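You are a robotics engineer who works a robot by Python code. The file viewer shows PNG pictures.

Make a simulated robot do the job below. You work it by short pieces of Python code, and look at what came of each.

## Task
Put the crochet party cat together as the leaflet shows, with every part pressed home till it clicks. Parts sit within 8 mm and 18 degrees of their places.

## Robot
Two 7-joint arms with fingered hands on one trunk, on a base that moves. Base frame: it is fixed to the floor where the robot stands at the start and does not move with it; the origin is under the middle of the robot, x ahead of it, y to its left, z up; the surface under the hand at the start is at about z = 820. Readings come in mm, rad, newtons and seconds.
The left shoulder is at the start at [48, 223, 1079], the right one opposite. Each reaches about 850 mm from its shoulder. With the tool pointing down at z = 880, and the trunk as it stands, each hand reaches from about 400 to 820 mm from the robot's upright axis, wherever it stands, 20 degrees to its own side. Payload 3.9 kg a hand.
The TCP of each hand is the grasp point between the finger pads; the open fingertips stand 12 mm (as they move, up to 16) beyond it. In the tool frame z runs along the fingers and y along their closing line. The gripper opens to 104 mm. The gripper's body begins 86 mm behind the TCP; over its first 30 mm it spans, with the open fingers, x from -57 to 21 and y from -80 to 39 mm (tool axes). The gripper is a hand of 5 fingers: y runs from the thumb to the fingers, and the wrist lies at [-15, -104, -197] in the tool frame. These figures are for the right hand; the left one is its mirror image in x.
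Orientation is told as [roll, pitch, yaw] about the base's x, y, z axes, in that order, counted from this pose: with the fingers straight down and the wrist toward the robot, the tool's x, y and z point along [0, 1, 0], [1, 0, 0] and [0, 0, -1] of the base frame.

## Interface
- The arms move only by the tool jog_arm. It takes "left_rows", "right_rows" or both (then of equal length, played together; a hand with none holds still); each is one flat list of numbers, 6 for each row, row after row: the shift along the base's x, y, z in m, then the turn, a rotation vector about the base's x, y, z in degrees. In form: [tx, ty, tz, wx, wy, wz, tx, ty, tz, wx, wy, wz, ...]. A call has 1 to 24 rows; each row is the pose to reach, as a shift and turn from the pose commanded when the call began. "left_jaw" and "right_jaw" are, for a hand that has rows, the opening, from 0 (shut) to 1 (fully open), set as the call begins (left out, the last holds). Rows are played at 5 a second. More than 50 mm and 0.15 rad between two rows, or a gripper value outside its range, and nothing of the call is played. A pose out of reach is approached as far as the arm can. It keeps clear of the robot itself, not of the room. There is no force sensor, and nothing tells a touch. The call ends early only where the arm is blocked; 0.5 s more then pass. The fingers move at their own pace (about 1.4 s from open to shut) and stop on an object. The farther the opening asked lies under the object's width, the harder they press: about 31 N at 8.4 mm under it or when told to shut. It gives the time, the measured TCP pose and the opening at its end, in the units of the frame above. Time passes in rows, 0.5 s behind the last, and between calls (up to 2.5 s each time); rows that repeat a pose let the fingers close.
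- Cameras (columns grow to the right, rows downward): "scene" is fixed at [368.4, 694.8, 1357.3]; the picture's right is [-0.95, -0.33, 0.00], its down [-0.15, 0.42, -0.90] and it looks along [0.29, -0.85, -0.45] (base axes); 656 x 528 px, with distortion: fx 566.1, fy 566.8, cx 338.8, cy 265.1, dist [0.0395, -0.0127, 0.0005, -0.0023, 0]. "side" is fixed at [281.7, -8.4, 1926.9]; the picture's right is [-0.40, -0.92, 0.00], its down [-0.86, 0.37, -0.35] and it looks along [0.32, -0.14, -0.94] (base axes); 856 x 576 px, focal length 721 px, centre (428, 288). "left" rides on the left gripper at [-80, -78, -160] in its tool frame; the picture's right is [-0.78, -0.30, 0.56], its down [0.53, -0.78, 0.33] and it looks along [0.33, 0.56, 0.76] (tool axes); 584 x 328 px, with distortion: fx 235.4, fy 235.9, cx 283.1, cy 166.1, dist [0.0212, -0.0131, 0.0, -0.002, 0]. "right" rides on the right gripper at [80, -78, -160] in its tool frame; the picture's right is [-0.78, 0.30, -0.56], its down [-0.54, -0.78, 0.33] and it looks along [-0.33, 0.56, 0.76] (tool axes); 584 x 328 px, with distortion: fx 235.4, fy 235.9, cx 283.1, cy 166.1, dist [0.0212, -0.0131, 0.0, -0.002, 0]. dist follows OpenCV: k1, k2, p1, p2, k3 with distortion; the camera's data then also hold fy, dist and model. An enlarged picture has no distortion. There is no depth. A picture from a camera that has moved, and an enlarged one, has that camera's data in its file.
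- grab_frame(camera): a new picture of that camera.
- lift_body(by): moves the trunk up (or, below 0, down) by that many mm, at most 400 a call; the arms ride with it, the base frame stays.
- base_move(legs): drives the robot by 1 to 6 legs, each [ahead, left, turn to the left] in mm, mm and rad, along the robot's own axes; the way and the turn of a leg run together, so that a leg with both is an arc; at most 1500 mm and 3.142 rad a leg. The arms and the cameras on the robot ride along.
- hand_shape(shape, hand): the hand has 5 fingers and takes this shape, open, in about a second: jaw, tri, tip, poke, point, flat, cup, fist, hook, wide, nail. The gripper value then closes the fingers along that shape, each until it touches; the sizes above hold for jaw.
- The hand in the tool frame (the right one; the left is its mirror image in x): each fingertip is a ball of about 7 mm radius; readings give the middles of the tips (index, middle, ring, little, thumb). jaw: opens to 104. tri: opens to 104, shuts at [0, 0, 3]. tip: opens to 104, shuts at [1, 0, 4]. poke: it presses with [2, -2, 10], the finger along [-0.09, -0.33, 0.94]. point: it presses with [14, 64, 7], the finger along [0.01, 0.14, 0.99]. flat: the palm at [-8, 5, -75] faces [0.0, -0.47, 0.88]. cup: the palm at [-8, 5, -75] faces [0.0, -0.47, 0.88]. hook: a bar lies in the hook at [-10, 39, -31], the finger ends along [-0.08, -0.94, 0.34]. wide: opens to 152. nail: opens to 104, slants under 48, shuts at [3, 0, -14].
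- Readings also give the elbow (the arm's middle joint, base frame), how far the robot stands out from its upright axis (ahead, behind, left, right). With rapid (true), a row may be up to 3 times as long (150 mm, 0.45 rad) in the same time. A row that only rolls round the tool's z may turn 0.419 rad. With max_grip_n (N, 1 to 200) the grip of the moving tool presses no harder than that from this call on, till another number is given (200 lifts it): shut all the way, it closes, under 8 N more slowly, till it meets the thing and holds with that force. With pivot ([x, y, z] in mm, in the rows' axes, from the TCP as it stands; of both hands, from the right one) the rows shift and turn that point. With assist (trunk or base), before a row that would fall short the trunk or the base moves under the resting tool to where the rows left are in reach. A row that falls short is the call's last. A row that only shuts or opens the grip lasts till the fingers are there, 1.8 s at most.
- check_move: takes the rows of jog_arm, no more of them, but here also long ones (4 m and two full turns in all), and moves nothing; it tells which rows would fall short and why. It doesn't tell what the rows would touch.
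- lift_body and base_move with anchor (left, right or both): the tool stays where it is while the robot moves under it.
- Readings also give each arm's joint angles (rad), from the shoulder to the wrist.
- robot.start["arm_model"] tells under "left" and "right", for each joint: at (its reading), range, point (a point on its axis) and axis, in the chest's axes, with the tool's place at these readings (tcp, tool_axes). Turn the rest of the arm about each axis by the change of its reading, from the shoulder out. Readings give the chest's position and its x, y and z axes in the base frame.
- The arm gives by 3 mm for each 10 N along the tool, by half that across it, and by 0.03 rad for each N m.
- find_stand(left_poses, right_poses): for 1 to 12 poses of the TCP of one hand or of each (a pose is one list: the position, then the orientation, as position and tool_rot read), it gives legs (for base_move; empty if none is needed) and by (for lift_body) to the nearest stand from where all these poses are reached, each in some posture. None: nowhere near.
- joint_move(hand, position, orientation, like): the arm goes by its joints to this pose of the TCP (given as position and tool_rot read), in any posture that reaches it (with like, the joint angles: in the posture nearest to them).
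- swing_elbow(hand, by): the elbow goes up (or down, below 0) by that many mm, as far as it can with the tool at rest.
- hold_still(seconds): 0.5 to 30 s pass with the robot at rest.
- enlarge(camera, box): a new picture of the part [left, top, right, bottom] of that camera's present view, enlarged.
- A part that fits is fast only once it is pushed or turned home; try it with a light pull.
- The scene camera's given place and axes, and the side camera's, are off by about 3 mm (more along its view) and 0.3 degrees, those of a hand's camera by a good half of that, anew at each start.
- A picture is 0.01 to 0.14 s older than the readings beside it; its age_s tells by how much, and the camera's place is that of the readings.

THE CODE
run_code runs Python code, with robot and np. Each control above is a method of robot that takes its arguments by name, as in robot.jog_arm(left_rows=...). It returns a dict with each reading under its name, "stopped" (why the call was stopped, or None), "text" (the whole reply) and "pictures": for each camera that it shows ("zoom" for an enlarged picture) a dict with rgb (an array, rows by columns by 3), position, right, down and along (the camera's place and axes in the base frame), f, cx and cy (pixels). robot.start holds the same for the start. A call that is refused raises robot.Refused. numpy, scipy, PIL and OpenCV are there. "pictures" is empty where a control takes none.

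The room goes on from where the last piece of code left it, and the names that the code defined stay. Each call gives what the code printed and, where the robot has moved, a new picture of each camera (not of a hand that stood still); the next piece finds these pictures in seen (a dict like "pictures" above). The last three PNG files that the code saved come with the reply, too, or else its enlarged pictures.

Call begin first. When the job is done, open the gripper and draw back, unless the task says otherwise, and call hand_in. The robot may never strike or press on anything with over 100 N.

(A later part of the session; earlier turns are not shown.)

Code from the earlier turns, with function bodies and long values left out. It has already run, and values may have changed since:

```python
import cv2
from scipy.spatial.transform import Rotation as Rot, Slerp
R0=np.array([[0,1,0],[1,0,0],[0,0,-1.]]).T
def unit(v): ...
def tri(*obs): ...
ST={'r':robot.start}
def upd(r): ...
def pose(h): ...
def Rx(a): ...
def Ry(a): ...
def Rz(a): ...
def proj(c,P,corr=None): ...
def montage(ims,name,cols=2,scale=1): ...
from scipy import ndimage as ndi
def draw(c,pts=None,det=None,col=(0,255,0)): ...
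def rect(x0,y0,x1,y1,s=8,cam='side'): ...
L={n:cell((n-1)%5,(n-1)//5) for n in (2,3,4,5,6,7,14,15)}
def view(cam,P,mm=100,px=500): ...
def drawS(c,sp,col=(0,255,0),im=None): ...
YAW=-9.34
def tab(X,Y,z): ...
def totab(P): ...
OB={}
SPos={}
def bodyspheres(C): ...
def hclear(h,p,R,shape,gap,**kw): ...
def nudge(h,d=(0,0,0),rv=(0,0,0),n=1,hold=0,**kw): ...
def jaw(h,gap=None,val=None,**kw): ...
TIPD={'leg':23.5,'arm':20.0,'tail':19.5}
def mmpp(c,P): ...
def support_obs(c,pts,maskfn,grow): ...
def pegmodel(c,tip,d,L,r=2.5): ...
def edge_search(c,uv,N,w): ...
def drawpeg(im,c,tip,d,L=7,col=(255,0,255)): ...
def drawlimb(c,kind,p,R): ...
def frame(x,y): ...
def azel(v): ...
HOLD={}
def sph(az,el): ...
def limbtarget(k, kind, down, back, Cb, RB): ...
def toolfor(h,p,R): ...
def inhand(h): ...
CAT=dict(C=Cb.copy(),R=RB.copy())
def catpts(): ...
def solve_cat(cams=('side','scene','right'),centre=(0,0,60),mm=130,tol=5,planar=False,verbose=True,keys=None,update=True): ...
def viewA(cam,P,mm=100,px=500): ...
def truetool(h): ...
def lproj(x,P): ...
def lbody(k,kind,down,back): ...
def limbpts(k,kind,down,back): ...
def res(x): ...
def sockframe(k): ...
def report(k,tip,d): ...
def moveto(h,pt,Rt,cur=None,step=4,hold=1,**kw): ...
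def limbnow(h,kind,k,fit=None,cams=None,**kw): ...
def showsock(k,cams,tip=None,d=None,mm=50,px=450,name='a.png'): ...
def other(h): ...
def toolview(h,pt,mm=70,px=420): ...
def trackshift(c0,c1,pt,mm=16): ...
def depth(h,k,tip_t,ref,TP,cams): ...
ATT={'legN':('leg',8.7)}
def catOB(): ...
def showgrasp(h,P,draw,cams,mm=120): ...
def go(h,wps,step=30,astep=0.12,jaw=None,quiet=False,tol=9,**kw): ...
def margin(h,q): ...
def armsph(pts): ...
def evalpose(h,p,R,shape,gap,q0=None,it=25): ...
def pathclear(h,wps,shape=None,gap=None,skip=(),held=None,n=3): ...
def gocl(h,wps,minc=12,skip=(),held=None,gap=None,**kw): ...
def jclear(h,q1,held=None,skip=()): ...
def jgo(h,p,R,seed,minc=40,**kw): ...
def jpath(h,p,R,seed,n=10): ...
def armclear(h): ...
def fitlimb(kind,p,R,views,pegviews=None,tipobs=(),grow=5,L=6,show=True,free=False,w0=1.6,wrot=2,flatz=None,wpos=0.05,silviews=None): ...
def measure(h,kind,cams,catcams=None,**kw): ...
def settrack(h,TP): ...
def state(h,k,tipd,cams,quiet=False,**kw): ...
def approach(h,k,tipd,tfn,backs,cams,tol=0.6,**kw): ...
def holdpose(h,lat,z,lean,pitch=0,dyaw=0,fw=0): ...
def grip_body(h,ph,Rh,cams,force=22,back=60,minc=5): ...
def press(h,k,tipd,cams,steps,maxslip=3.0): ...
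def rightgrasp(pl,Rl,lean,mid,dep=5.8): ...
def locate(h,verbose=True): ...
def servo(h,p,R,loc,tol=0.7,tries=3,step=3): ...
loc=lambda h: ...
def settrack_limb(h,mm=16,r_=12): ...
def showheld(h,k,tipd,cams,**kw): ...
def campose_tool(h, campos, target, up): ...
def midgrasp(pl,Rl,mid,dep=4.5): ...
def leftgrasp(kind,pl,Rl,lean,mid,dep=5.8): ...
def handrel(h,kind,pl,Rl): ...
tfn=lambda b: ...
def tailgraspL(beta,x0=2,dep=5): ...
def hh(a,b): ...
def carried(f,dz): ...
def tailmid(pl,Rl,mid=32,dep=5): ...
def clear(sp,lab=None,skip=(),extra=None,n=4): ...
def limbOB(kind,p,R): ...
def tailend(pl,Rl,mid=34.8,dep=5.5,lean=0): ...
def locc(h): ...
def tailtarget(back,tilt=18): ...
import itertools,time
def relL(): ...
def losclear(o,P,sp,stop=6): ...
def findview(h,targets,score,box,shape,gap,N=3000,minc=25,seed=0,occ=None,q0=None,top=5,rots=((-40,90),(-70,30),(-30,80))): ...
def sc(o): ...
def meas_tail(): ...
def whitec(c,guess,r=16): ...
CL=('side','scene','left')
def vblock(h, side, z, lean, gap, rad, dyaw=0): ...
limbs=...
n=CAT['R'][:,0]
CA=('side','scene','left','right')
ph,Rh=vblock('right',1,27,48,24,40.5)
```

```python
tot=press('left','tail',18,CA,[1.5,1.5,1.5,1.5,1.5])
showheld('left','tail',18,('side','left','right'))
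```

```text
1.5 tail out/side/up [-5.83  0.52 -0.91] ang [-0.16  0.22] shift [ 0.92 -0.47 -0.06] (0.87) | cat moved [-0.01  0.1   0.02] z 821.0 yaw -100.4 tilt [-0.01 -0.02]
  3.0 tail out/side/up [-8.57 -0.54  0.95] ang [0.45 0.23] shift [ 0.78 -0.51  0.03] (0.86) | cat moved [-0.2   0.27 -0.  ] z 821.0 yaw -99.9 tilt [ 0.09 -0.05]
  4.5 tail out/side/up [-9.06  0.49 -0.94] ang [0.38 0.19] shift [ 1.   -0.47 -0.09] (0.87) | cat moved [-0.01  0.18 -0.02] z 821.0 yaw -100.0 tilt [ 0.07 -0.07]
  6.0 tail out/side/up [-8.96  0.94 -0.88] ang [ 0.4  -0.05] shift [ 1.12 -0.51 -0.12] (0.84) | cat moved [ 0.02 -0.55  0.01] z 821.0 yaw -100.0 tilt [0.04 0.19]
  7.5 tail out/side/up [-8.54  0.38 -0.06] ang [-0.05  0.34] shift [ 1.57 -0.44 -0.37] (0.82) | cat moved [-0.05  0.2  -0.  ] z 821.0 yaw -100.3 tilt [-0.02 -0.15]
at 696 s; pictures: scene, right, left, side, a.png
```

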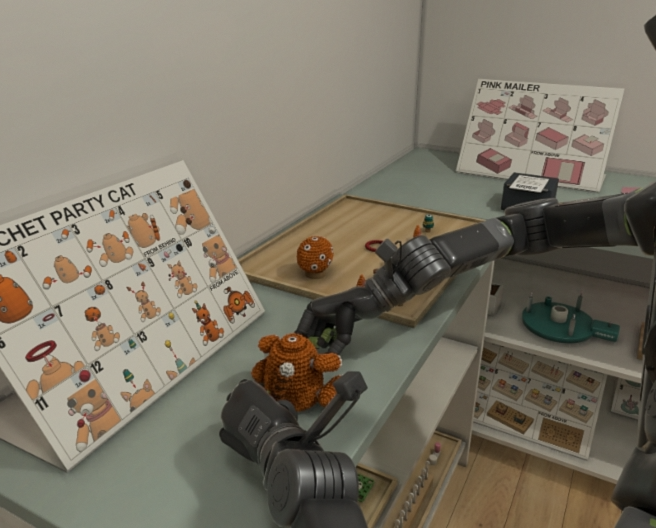

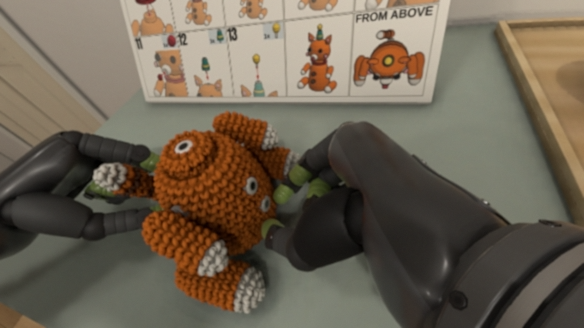

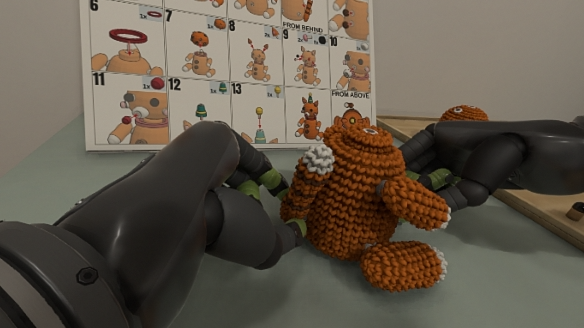

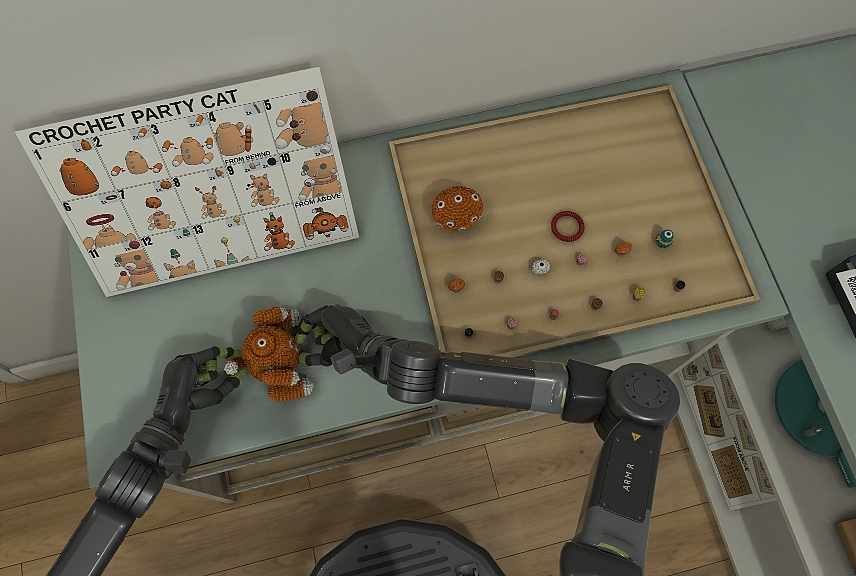

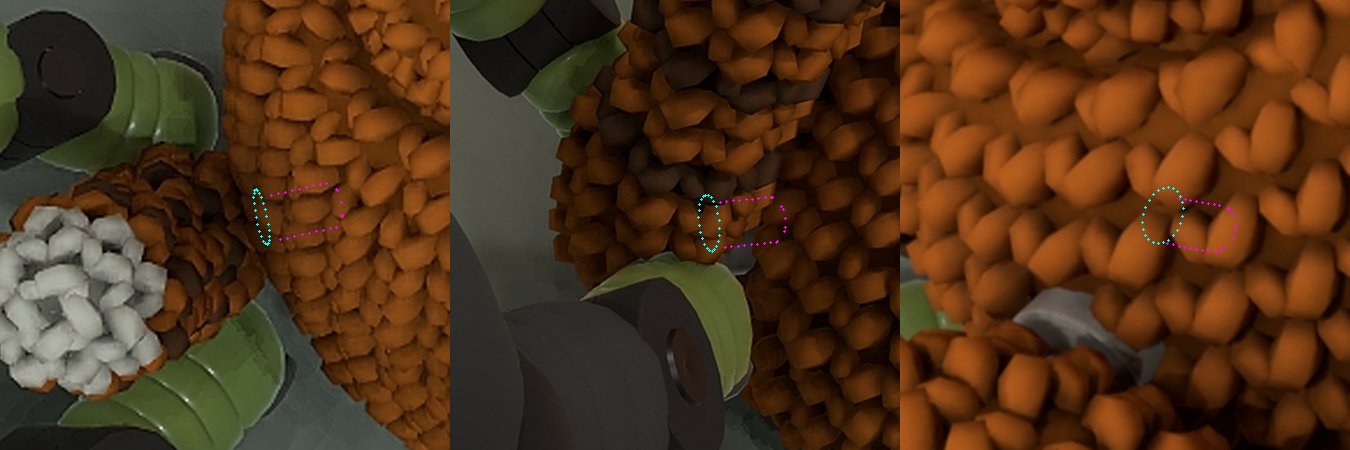

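```python
tot=press('left','tail',18,CA,[-3,-3,-3])
print(ST['r']['left_finger_gap'])
```

```text
-3.0 tail out/side/up [-8.44  0.37  0.01] ang [-0.09  0.29] shift [ 1.02 -0.55 -0.05] (0.83) | cat moved [-0.22  0.37  0.04] z 821.1 yaw -100.5 tilt [ 0.19 -0.15]
 -6.0 tail out/side/up [-5.25  0.51  2.06] ang [-1.92 -1.67] shift [ 0.8  -0.55  0.06] (0.82) | cat moved [-0.06 -2.12  0.02] z 821.1 yaw -102.2 tilt [0.5  1.87]
 -9.0 tail out/side/up [-9.11  1.22  0.68] ang [-0.31 -0.48] shift [ 0.58 -0.55  0.15] (0.83) | cat moved [0.82 4.98 0.46] z 821.5 yaw -100.8 tilt [0.33 0.66]
12.8
at 699 s; pictures: scene, right, left, side, 1821_zoom.png, 1822_zoom.png, 1824_zoom.png
```

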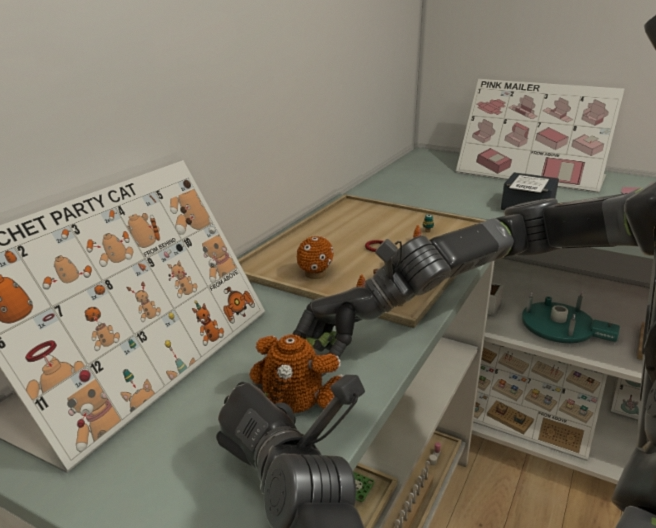

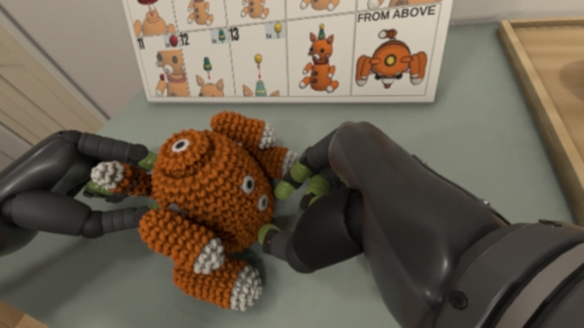

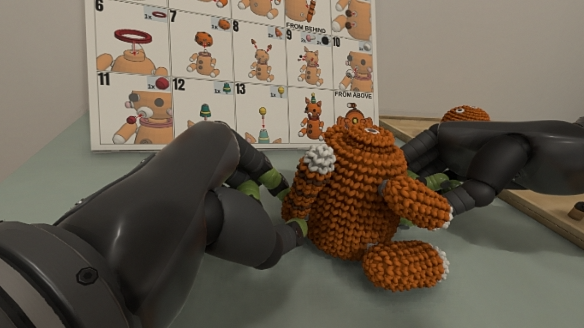

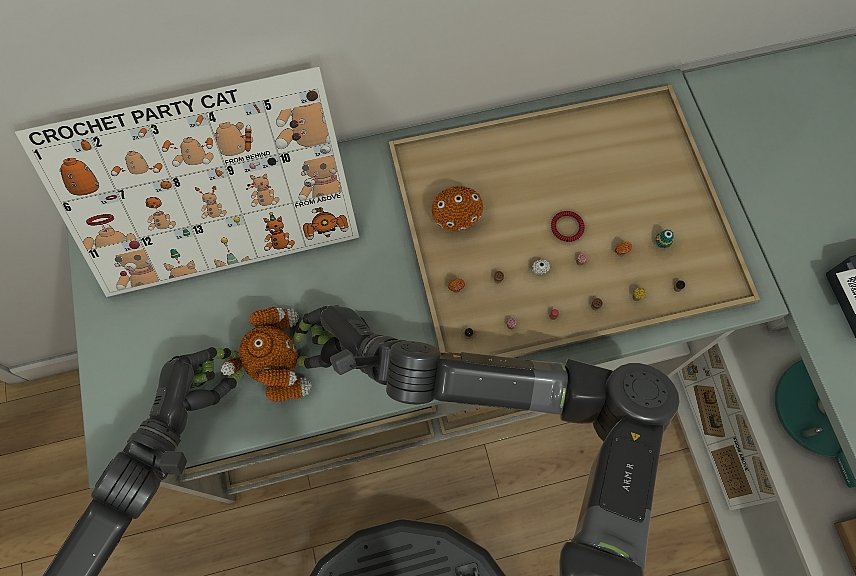

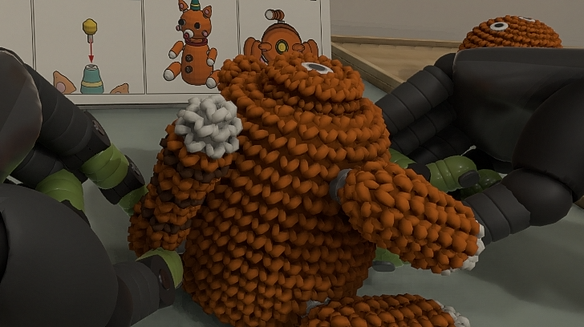

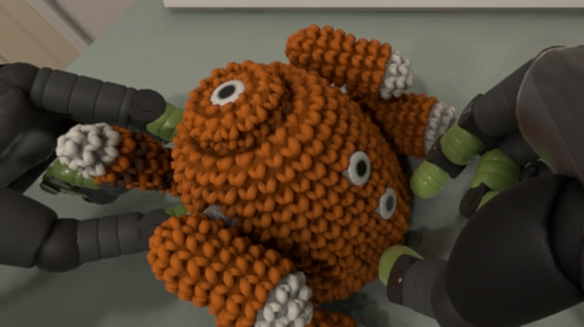

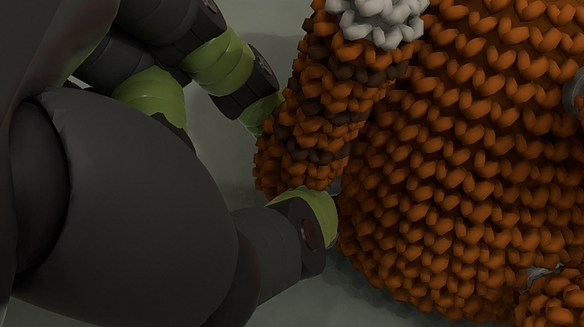

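```python
solve_cat(CA); 
nudge('left',-CAT['R'][:,0]*4,n=3,hold=2); CAT['C']=CAT['C']-CAT['R'][:,0]*3
solve_cat(CA); state('left','tail',18,CA)
print(totab(CAT['C']))
```

```text
cat [637.74 101.43 821.51] yaw -100.2 tilt [0.16 0.85] moved [ 0.32 -0.36 -0.04] sd [2.73 0.57 0.11] obs {'side': ['neck', 'btnU'], 'scene': ['neck'], 'left': [], 'right': ['neck']} rms 0.03
cat [637.96 107.11 821.35] yaw -101.2 tilt [0.23 0.52] moved [-0.32  2.73 -0.12] sd [0.64 0.27 0.1 ] obs {'side': ['neck', 'btnU'], 'scene': ['neck'], 'left': [], 'right': ['neck', 'btnU', 'btnL']} rms 0.03
tail out/side/up [-8.13  0.11 -0.51] ang [-0.68 -0.31] shift [ 0.72 -0.49  0.04] (0.84) | cat moved [-0.22  0.1   0.01] z 821.4 yaw -101.1 tilt [0.36 0.45]
[611.88 209.29 821.36]
at 700 s; pictures: scene, left, side, 1837_zoom.png, 1838_zoom.png, 1840_zoom.png
```

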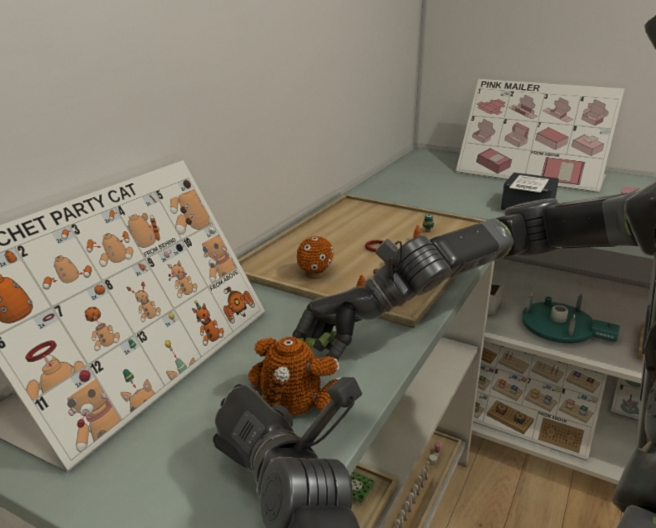

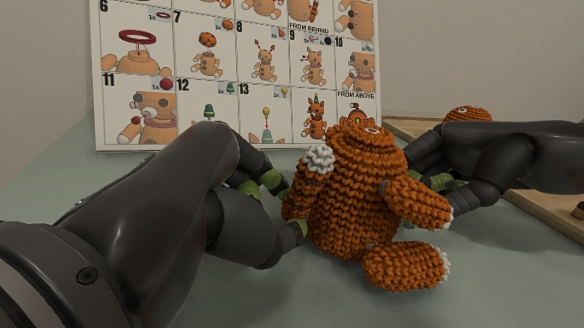

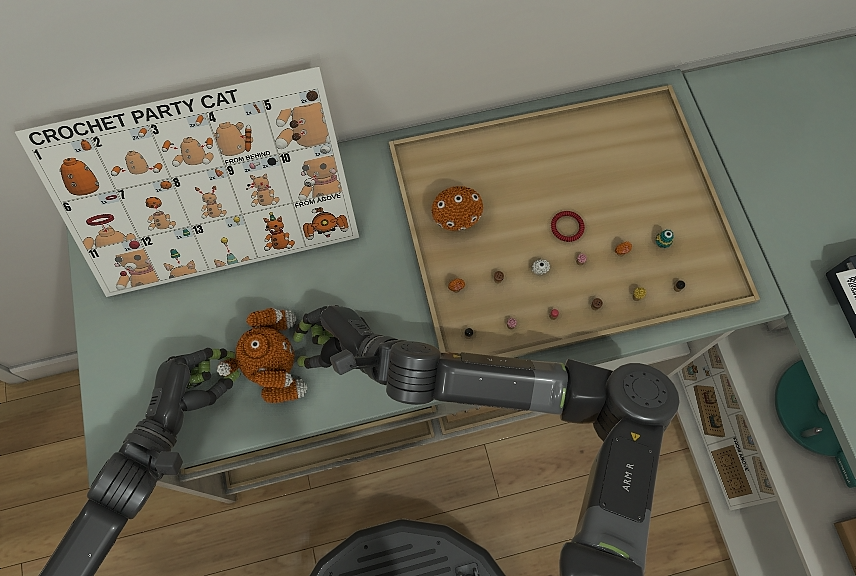

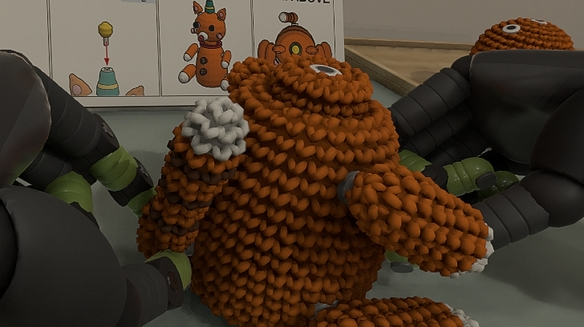

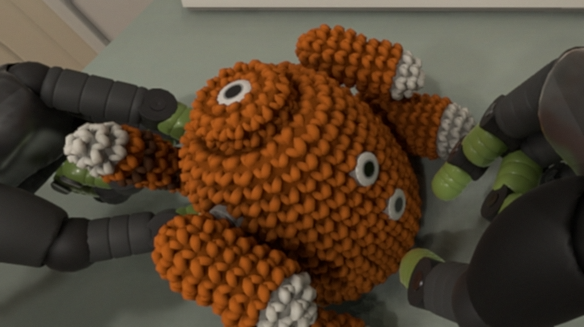

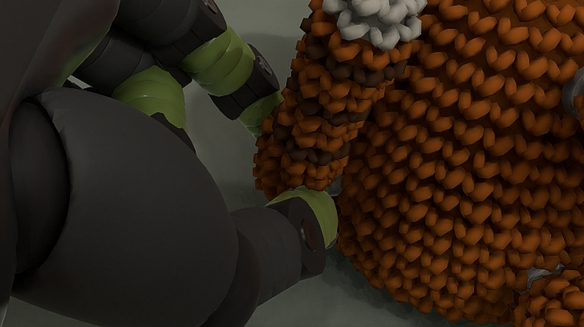

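```python
nudge('left',CAT['R'][:,0]*2+np.array([0,0,-0.5]),n=2,hold=1)
jaw('left',gap=22); jaw('left',gap=36)
n=CAT['R'][:,0]
nudge('left',-n*45+np.array([0,0,12]),n=8)
p,R=pose('left'); go('left',[(p-n*40+np.array([0,0,60]),R)],step=20)
nudge('right',n*45+np.array([0,0,30]),n=6)
p,R=pose('right'); go('right',[(p+n*30+np.array([0,0,70]),R)],step=20)
CAT['C']=CAT['C']+n*2
solve_cat(CA,planar=True)
pt_,Rt_=tailtarget(-8.7); g=pt_+Rt_[:,0]*70.5
vv=[viewA(c,pt_+Rt_[:,0]*35,130,500) for c in ('left','side','scene')]
uvs=[whitec(c,g) for c in vv]; W_,e=tri(*zip(vv,uvs)); w=CAT['R'].T@(W_-pt_); print(w,e,np.degrees(np.arctan2(-w[1],w[2])))
montage([draw({**c,'rgb':drawlimb(c,'tail',pt_,Rt_)},{'w':W_}) for c in vv],'fit.png',3)
```

```text
left gap 24.9 [[-0.2, 19.4, 4.0], [7.8, -4.3, -51.6], [25.2, -5.8, -58.8], [36.6, -8.7, -64.6], [-0.4, -18.9, 1.2]]
left gap 37.9 [[-0.6, 27.0, 3.5], [8.0, -3.8, -47.8], [24.5, -7.1, -54.8], [36.1, -9.3, -61.8], [-0.4, -25.8, 2.8]]
left at [664.1 244.9 922.2] err [-0.62 -1.55  1.34] [0. 0. 0.] gap 36.5 q [ 0.83  1.33 -0.94  2.04  1.08 -0.14  1.09]
right at [614.7 -22.2 949.6] err [0.94 0.96 1.27] [0. 0. 0.] gap 25.9 q [ 1.38  0.9  -1.26  2.08  0.98 -0.81  1.62]
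cat [638.51 107.   821.01] yaw -100.5 tilt [-0. -0.] moved [ 1.16  1.75 -0.36] sd [0.07 0.06 0.07] obs {'side': ['neck', 'btnU'], 'scene': ['neck'], 'left': ['neck'], 'right': ['neck', 'btnU', 'btnL']} rms 0.02
[  1.07 -24.13  66.57] [1.52, 1.14, 2.49] 19.920428807816563
at 710 s; pictures: scene, right, left, side, fit.png
```

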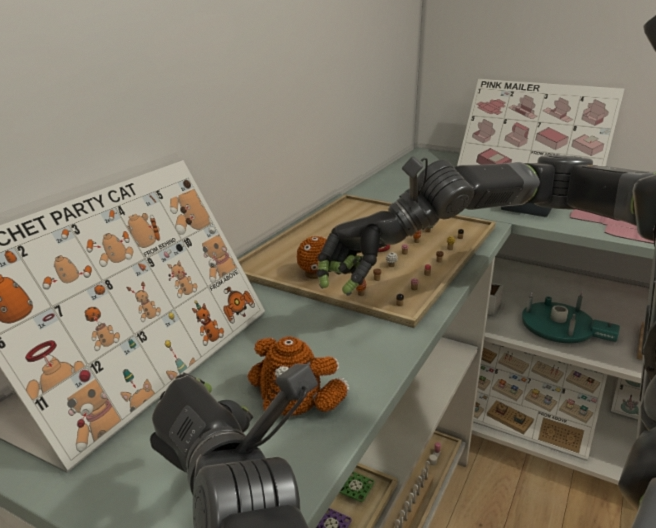

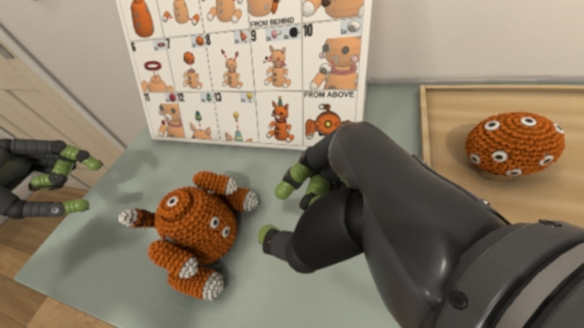

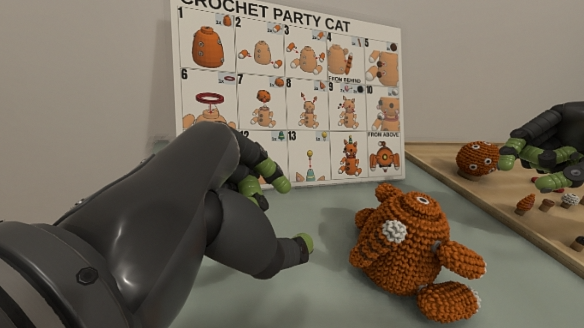

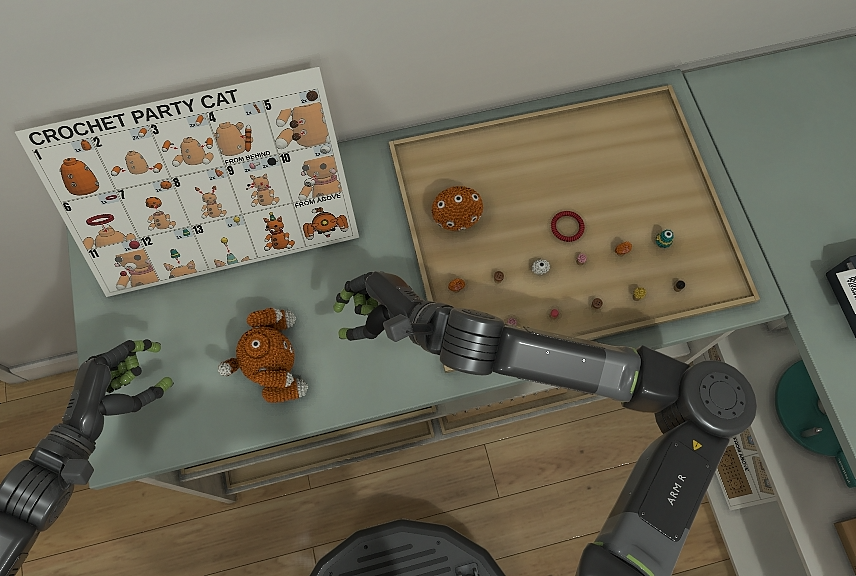

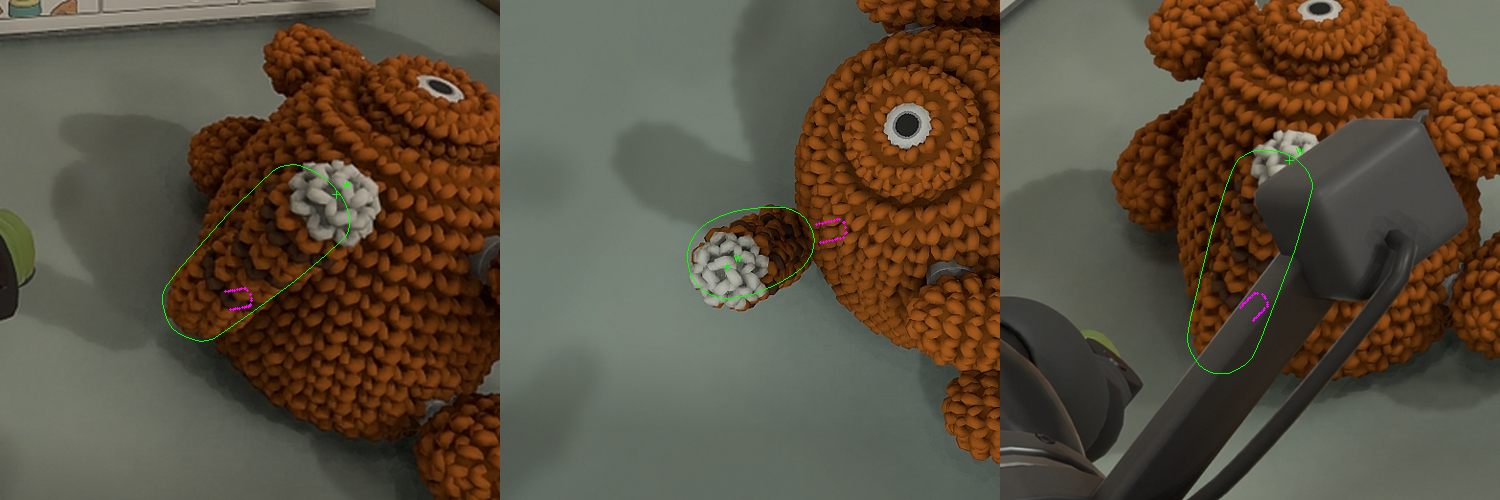

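```python
ATT['tail']=('tail',20)
def catOB():
    o=[bodyspheres(CAT['C'])]
    for k,(kind,dn) in ATT.items():
        if kind in('leg','arm'): o.append(limbOB(kind,*limbtarget(k,kind,dn,-8,CAT['C'],CAT['R'])))
        elif kind=='tail': o.append(limbOB('tail',*tailtarget(-8.7,dn)))
        elif kind=='sph': o.append(np.c_[np.array(dn)[:,:3]@CAT['R'].T+CAT['C'],np.array(dn)[:,3]])
    OB['body']=np.vstack(o)
catOB()
im5=rect(6+4*80.5,36+0*84,6+4*80.5+86,36+92,10,cam='right')
montage([im5,cv2.resize(L[5],None,fx=10/7,fy=10/7,interpolation=cv2.INTER_CUBIC)],'a.png',2)
vs=[view(c,SPos[k],40,400) for k in ('btnA','btnB') for c in ('side','scene')]
montage([draw(c,{k:SPos[k]}) for c,k in zip(vs,('btnA','btnA','btnB','btnB'))],'b.png',4)
```

```text
at 710 s; pictures: a.png, b.png
```

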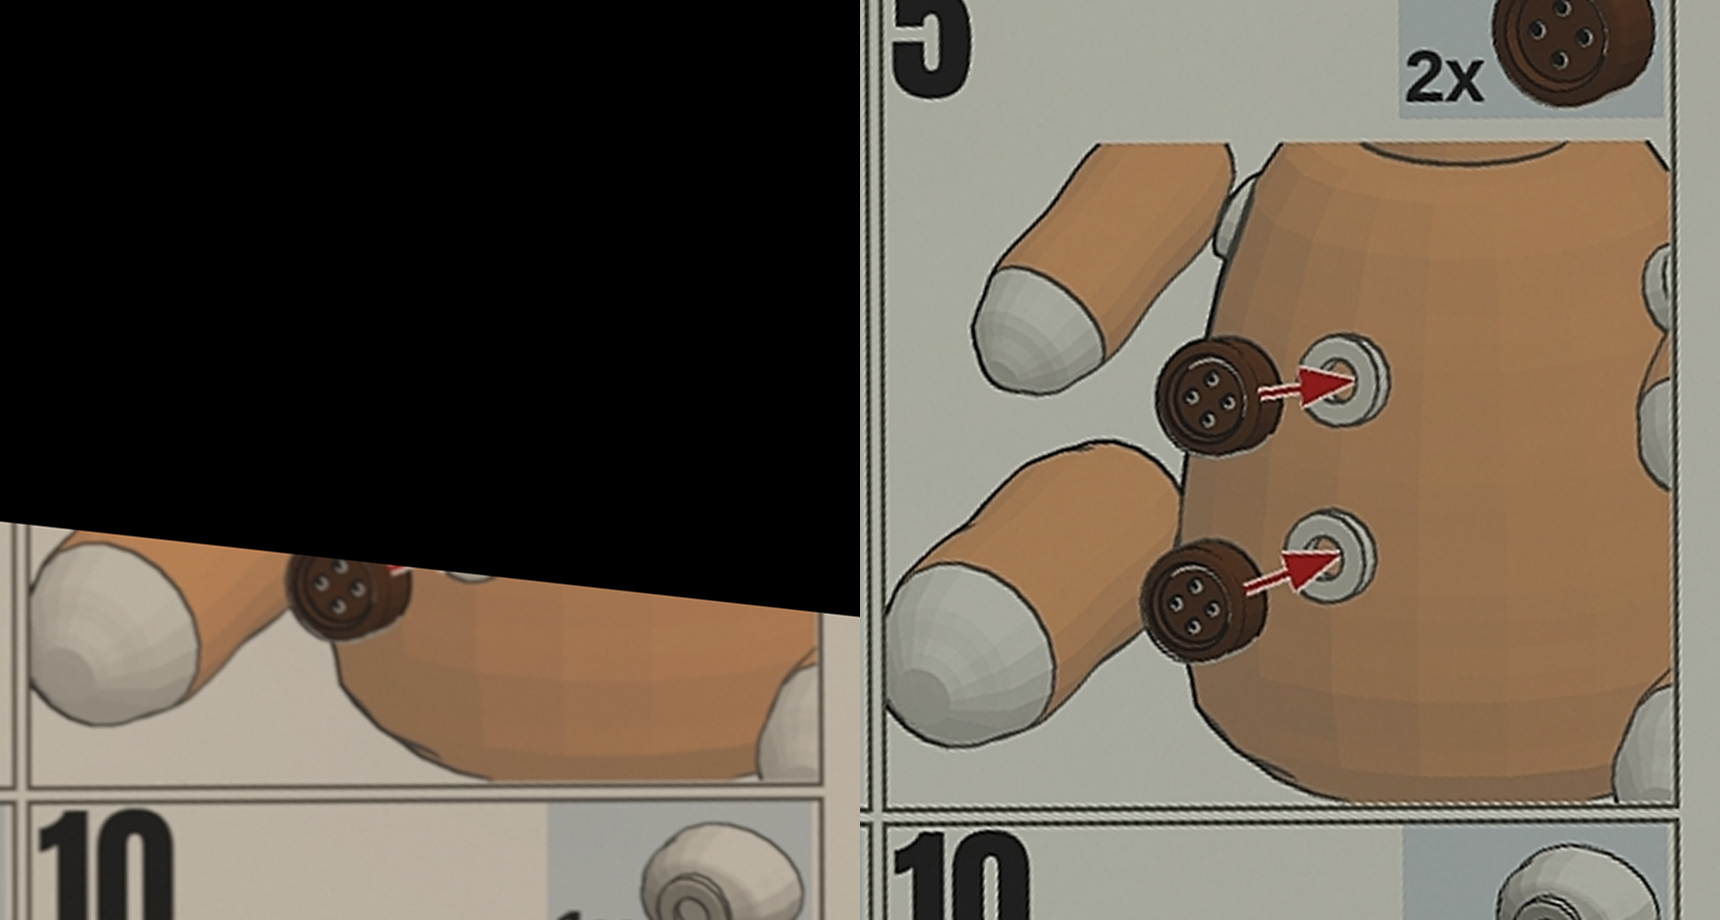

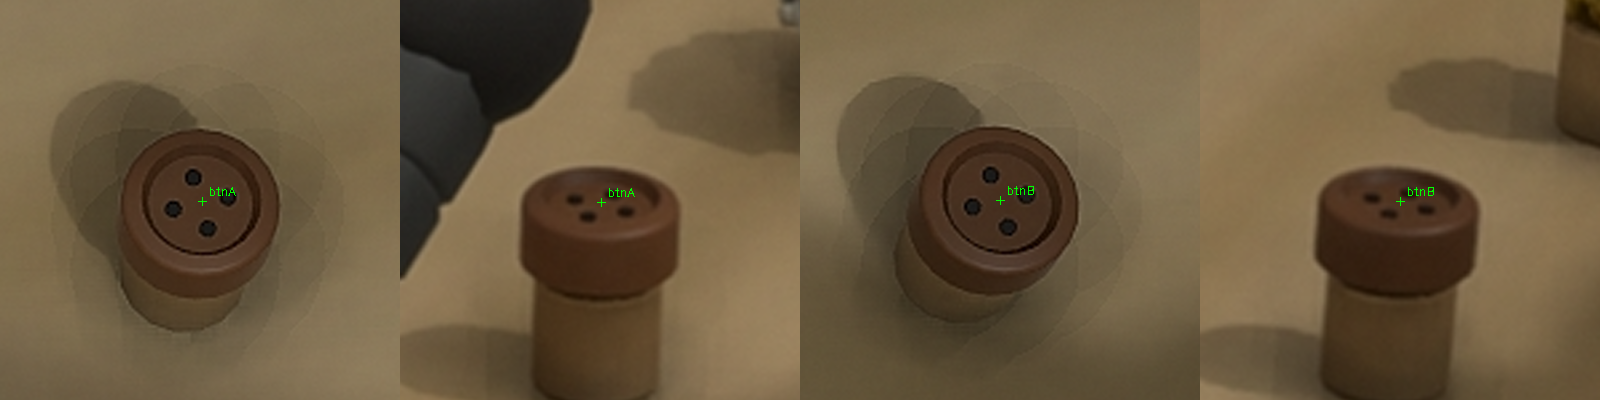

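```python
def partframe(top,yaw=0):
    # y = peg direction (down), z = closing axis direction
    zc=Rz(YAW+yaw)@np.array([1.,0,0]); y=np.array([0,0,-1.]); return np.array(top,float),np.c_[np.cross(y,zc),y,zc]
def pinchpose(P,lean,yaw=0,pitch=0,dep=5):
    R=Rz(YAW+yaw)@Rx(-lean)@Ry(pitch)@R0
    return np.array(P,float)-R[:,2]*dep,R
def socktarget(k,tipd,back,spin=0):
    s,Qs=sockframe(k); n=Qs[:,0]; zc=CAT['R'][:,1]; zc=unit(zc-(zc@n)*n); zc=Rot.from_rotvec(n*np.radians(spin)).apply(zc)
    return s+n*(back+tipd),np.c_[np.cross(-n,zc),-n,zc]
for k,sk in (('btnA','btnL'),('btnB','btnU')):
  for lean in (30,40):
    pg,Rg=pinchpose(SPos[k]-[0,0,3.3],lean); a,A=partframe(SPos[k]); H_=(Rg.T@(a-pg),Rg.T@A)
    print(k,lean,hclear('right',pg,Rg,'tip',30,skip=(k,),n=3),evalpose('right',pg,Rg,'tip',30)[:3])
    b,B=socktarget(sk,16,-8.7); Rt=B@H_[1].T; pt=b-Rt@H_[0]
    print('   ins',hclear('right',pt,Rt,'tip',15,n=3),evalpose('right',pt,Rt,'tip',30)[:3],azel(Rt[:,2]))
nb=len(bodyspheres(CAT['C'])); limbs={'limbs':OB['body'][nb:]}
r_=[]
for z,rad in ((42,39.5),(52,37),(62,34)):
  for lean,gap,dyaw in itertools.product((30,45,60),(44,52,60),(-10,0,10)):
    ph,Rh=vblock('left',-1,z,lean,gap,rad,dyaw)
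    cl=hclear('left',ph,Rh,'tip',gap,extra=limbs,skip=('body',),n=1)[0]; r_.append((cl,z,lean,gap,dyaw))
for z in (42,52,62): print(sorted([x for x in r_ if x[1]==z and x[4]==0],reverse=True)[:4])
```

```text
btnA 30 [(11.0, 'tray', 'itip'), (17.5, 'table', 'itip'), (36.5, 'earA', 'i')] (array([ 1.53,  0.88, -1.57,  1.87,  0.63, -1.53,  0.88]), np.float64(0.001343141696952123), np.float64(0.4785233320377902))
   ins [(0.9, 'body', 'itip'), (23.7, 'table', 'curl'), (97.0, 'rim', 'wrist')] (array([ 1.01,  0.63, -1.13,  1.95,  0.6 , -0.76,  1.68]), np.float64(0.002403826257588394), np.float64(0.5595801859987379)) [ 79.5 -36.3]
btnA 40 [(10.9, 'tray', 'itip'), (17.4, 'table', 'itip'), (27.5, 'earA', 'i')] (array([ 1.65,  0.78, -1.78,  1.85,  0.6 , -1.61,  0.93]), np.float64(0.002417030034668177), np.float64(0.397080401115546))
   ins [(0.8, 'body', 'itip'), (34.3, 'table', 'itip'), (124.7, 'rim', 'palm')] (array([ 1.14,  0.6 , -1.21,  1.96,  0.63, -0.95,  1.66]), np.float64(0.0022494390553339703), np.float64(0.5519576308355219)) [ 79.5 -46.3]
btnB 30 [(11.3, 'tray', 'itip'), (14.4, 'rim', 'ttip'), (17.8, 'table', 'itip')] (array([ 1.35,  1.37, -1.41,  2.09,  0.62, -1.3 ,  0.71]), np.float64(0.0013268991013293497), np.float64(0.4225841722842283))
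   ins [(3.7, 'body', 'itip'), (54.3, 'table', 'curl'), (134.8, 'rim', 'palm')] (array([ 1.14,  0.61, -1.17,  1.98,  0.66, -0.91,  1.69]), np.float64(0.0023140904358844674), np.float64(0.5339640650665591)) [ 79.5 -42. ]
btnB 40 [(11.2, 'tray', 'itip'), (14.0, 'rim', 'ttip'), (17.7, 'table', 'itip')] (array([ 1.36,  1.3 , -1.47,  2.12,  0.46, -1.46,  0.72]), np.float64(0.0020032177293552896), np.float64(0.39788076199315325))
   ins [(3.6, 'body', 'ttip'), (58.7, 'table', 'itip'), (150.7, 'rim', 'palm')] (array([ 1.27,  0.56, -1.25,  1.97,  0.7 , -1.08,  1.67]), np.float64(0.0015819473624869506), np.float64(0.5468865144671746)) [ 79.5 -52. ]
[((8.0, 'limbs', 't'), 42, 60, 52, 0), ((8.0, 'limbs', 'curl'), 42, 60, 60, 0), ((5.7, 'limbs', 'ttip'), 42, 60, 44, 0), ((4.7, 'limbs', 't'), 42, 45, 52, 0)]
[((5.5, 'limbs', 't'), 52, 60, 60, 0), ((4.0, 'limbs', 't'), 52, 60, 52, 0), ((1.7, 'limbs', 't'), 52, 60, 44, 0), ((0.1, 'limbs', 't'), 52, 45, 52, 0)]
[((4.3, 'limbs', 't'), 62, 30, 60, 0), ((0.8, 'limbs', 't'), 62, 60, 60, 0), ((-0.3, 'limbs', 't'), 62, 60, 52, 0), ((-0.4, 'limbs', 't'), 62, 45, 60, 0)]
at 710 s; pictures: none, as the robot has not moved
```

```python
PR={'btn':[(0,7.0),(0.8,7.8),(6.3,7.8),(7.2,7.0)]}
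def revolveP(prof,n=40):
    t=np.linspace(0,2*np.pi,n,endpoint=False)
    return np.vstack([np.c_[(e[1])*np.cos(t),np.full(n,e[0]),(e[2] if len(e)>2 else e[1])*np.sin(t)] for e in prof])
def drawpart(c,kind,p,R,im=None,peg=True):
    im=np.ascontiguousarray(c['rgb']).copy() if im is None else im; uv=proj(c,revolveP(PR[kind])@R.T+p)
    cv2.polylines(im,[cv2.convexHull(np.round(uv).astype(np.int32))],True,(0,255,0),1)
    return drawpeg(im,c,p+R[:,1]*TIPD[kind],R[:,1]) if peg else im
TIPD['btn']=16
def holes(c,P,rad=5.5):
    g=cv2.GaussianBlur(c['rgb'][...,0].astype(np.float32),(0,0),1.0); m=mmpp(c,P); u=proj(c,P)
    d=cv2.GaussianBlur(g,(0,0),1.6/m)-cv2.GaussianBlur(g,(0,0),0.45/m)
    mx=(d==ndi.maximum_filter(d,int(1.6/m)|1)); ys,xs=np.nonzero(mx); k=np.hypot(xs-u[0],ys-u[1])*m<rad
    ys,xs=ys[k],xs[k]; i=np.argsort(-d[ys,xs])[:4]; return np.c_[xs[i],ys[i]].astype(float),d[ys[i],xs[i]]
K='btnA'
pg,Rg=pinchpose(SPos[K]-[0,0,3.3],32)
jaw('right',gap=32)
gocl('right',[(tab(620,-60,965),Rz(YAW)@Rx(0)@R0),(pg+[0,0,95],Rg),(pg+[0,0,30],Rg)],step=20,astep=0.1,skip=(K,))
p,R=locate('right')
vs=[viewA(c,SPos[K],50,450) for c in ('right','side','scene')]
a,A=partframe(SPos[K])
ims=[]
for c in vs:
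    hs,sc_=holes(c,SPos[K]); print(c['name'],(hs.mean(0)-proj(c,SPos[K]))*mmpp(c,SPos[K]),sc_)
    ims.append(drawpart(c,'btn',a,A,im=draw(c,det=[(h,) for h in hs]),peg=False))
montage(ims,'a.png',3)
```

```text
right gap 32.0 [[-0.2, 23.3, 4.1], [-8.7, -2.9, -47.4], [-24.7, -7.5, -56.1], [-36.2, -7.5, -61.7], [-1.5, -24.4, 2.5]]
clear [(41.0, 'tray', 'itip', 17), (44.2, 'head', 'i', 17), (47.5, 'table', 'itip', 17)]
right at [ 616.7 -275.1  879.7] err [ 0.81 -2.41 -0.78] [ 0.07 -0.13 -0.29] gap 32.1 q [ 1.7   0.86 -1.7   1.89  0.72 -1.55  0.9 ]
locate ['hat', 'earY', 'eyeN', 'chkY'] [-0.48 -0.71  0.44] rms 0.07
right [ 0.57 -0.28] [21.35 20.91 20.51 19.39]
side [-0.43  0.05] [9.68 5.93]
scene [ 0.88 -0.37] [29.32 21.82 17.45 16.96]
at 716 s; pictures: scene, right, side, a.png
```

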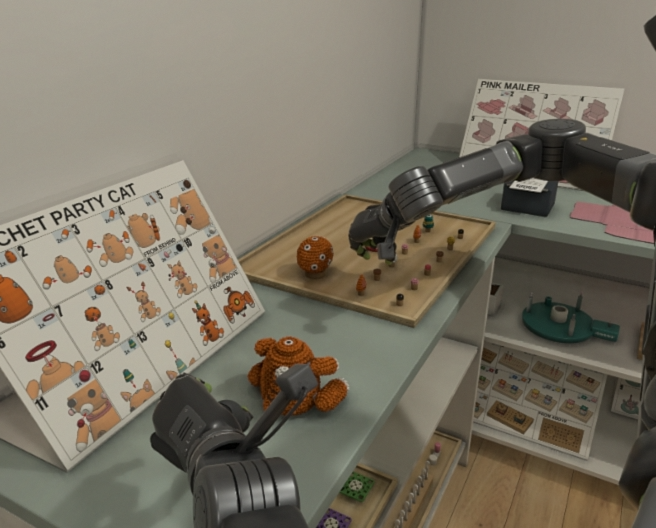

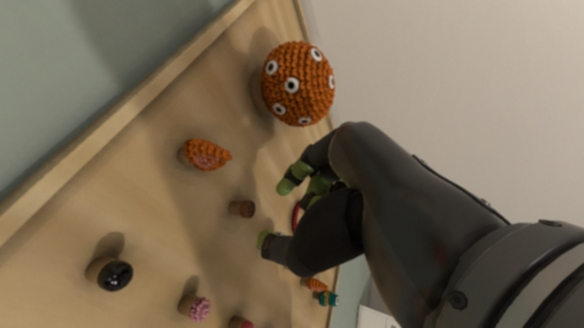

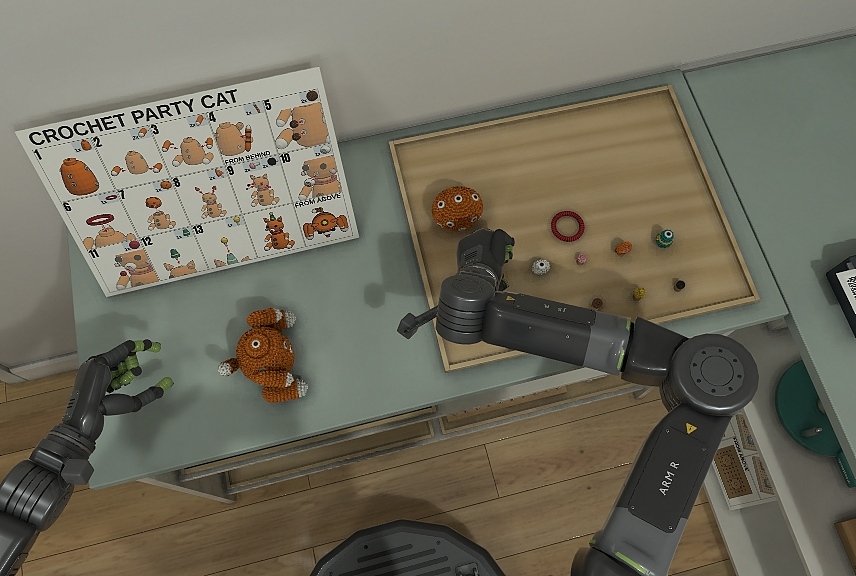

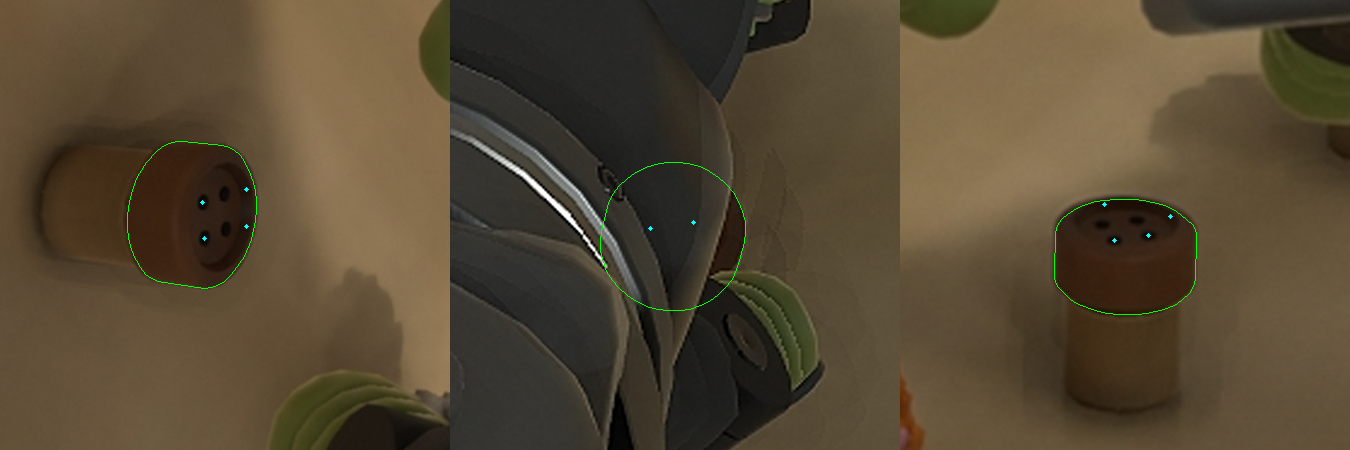

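```python
SPos['btnA'][2]=848.3
pg,Rg=pinchpose(SPos[K]-[0,0,3.3],32)
servo('right',pg+[0,0,12],Rg,loc,step=5,tol=1.0)
servo('right',pg,Rg,loc,step=3,tol=0.6)
def showpinch(h,kind,a,A,cams=('right','scene','side'),mm=60,peg=False,name='a.png'):
    p,R=truetool(h); tips=np.array(ST['r'][h+'_fingertips'])@R.T+p
    montage([drawS(c,np.c_[tips,[7]*5][[0,4]],im=drawpart(c,kind,a,A,peg=peg),col=(255,255,0)) for c in [viewA(cam,a+A[:,1]*5,mm,450) for cam in cams]],name,3)
a,A=partframe(SPos[K]); showpinch('right','btn',a,A)
```

```text
servo right err(tool) [ 0.52 -0.32  0.78]
servo right err(tool) [-0.19  0.5  -0.14]
at 720 s; pictures: scene, right, side, a.png
```

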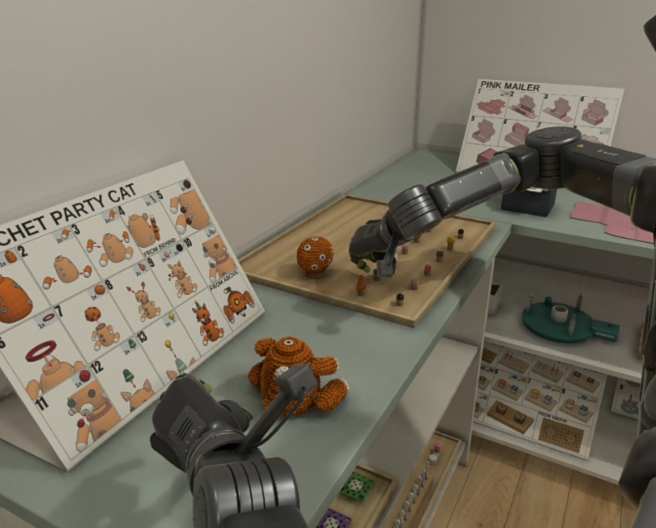

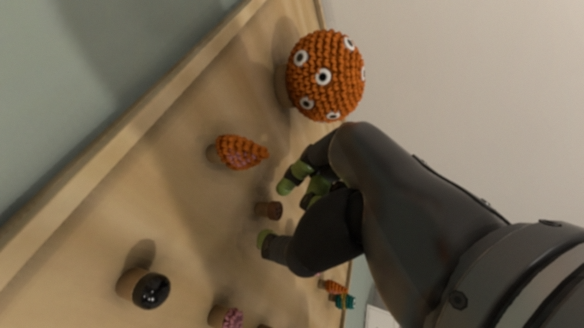

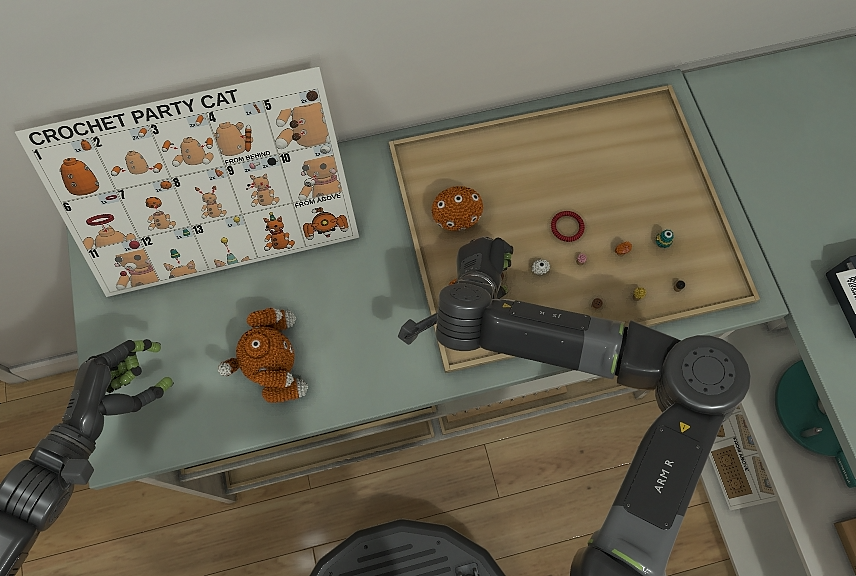

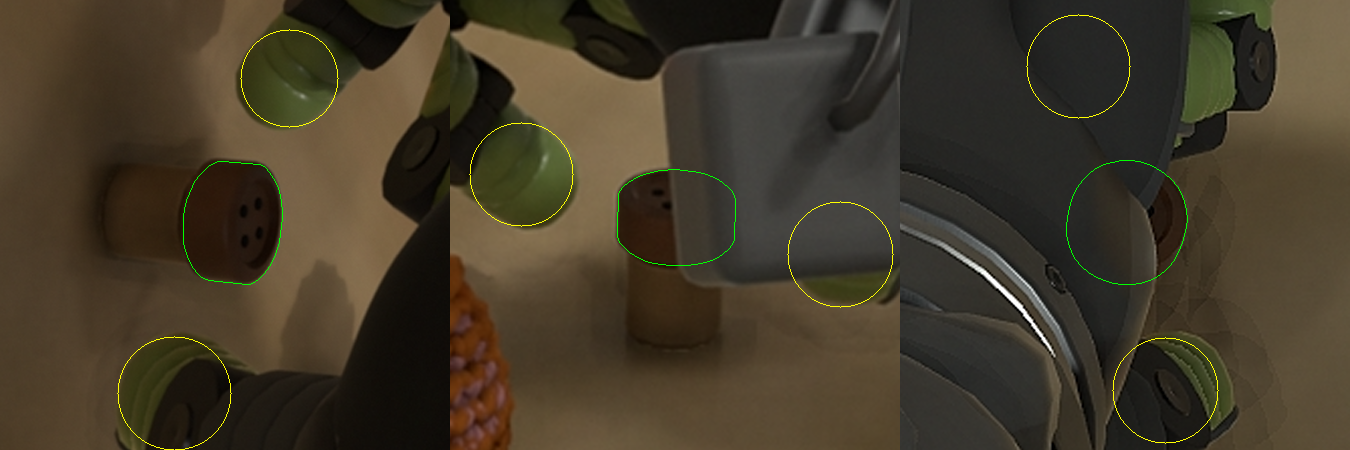

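```python
pg,Rg=pinchpose(SPos[K]-[0,0,3.3],32,dep=3.9)
servo('right',pg,Rg,loc,step=2,tol=0.55)
jaw('right',gap=20,max_grip_n=5)
jaw('right',gap=8,max_grip_n=5); jaw('right',val=0,max_grip_n=10)
p,R=loc('right'); HOLD['right']=(R.T@(a-p),R.T@A); print(HOLD['right'])
showpinch('right','btn',a,A)
nudge('right',(0,0,6),n=4); nudge('right',(0,0,14),n=4,hold=1)
p,R=loc('right'); b,B=p+R@HOLD['right'][0],R@HOLD['right'][1]
showpinch('right','btn',b,B,peg=True,name='b.png'); print(ST['r']['right_finger_gap'])
```

```text
servo right err(tool) [ 0.03 -0.32 -0.41]
right gap 19.6 [[0.5, 16.7, 3.4], [-8.6, -4.1, -47.0], [-23.5, -6.3, -54.7], [-36.2, -7.5, -61.7], [0.1, -16.7, 2.6]]
right gap 10.6 [[1.0, 12.5, 3.9], [-7.4, -2.7, -52.2], [-24.1, -8.1, -59.5], [-35.7, -8.9, -65.9], [-0.8, -14.1, 3.3]]
right gap 9.6 [[1.0, 12.5, 3.9], [-7.8, -3.8, -58.4], [-25.4, -6.2, -64.1], [-36.2, -7.5, -69.6], [-0.1, -13.3, 2.7]]
(array([-1.81, -0.43,  0.92]), array([[-0.85,  0.53, -0.  ],
       [-0.  , -0.01,  1.  ],
       [ 0.53,  0.85,  0.01]]))
9.7
at 727 s; pictures: scene, right, side, a.png, b.png
```

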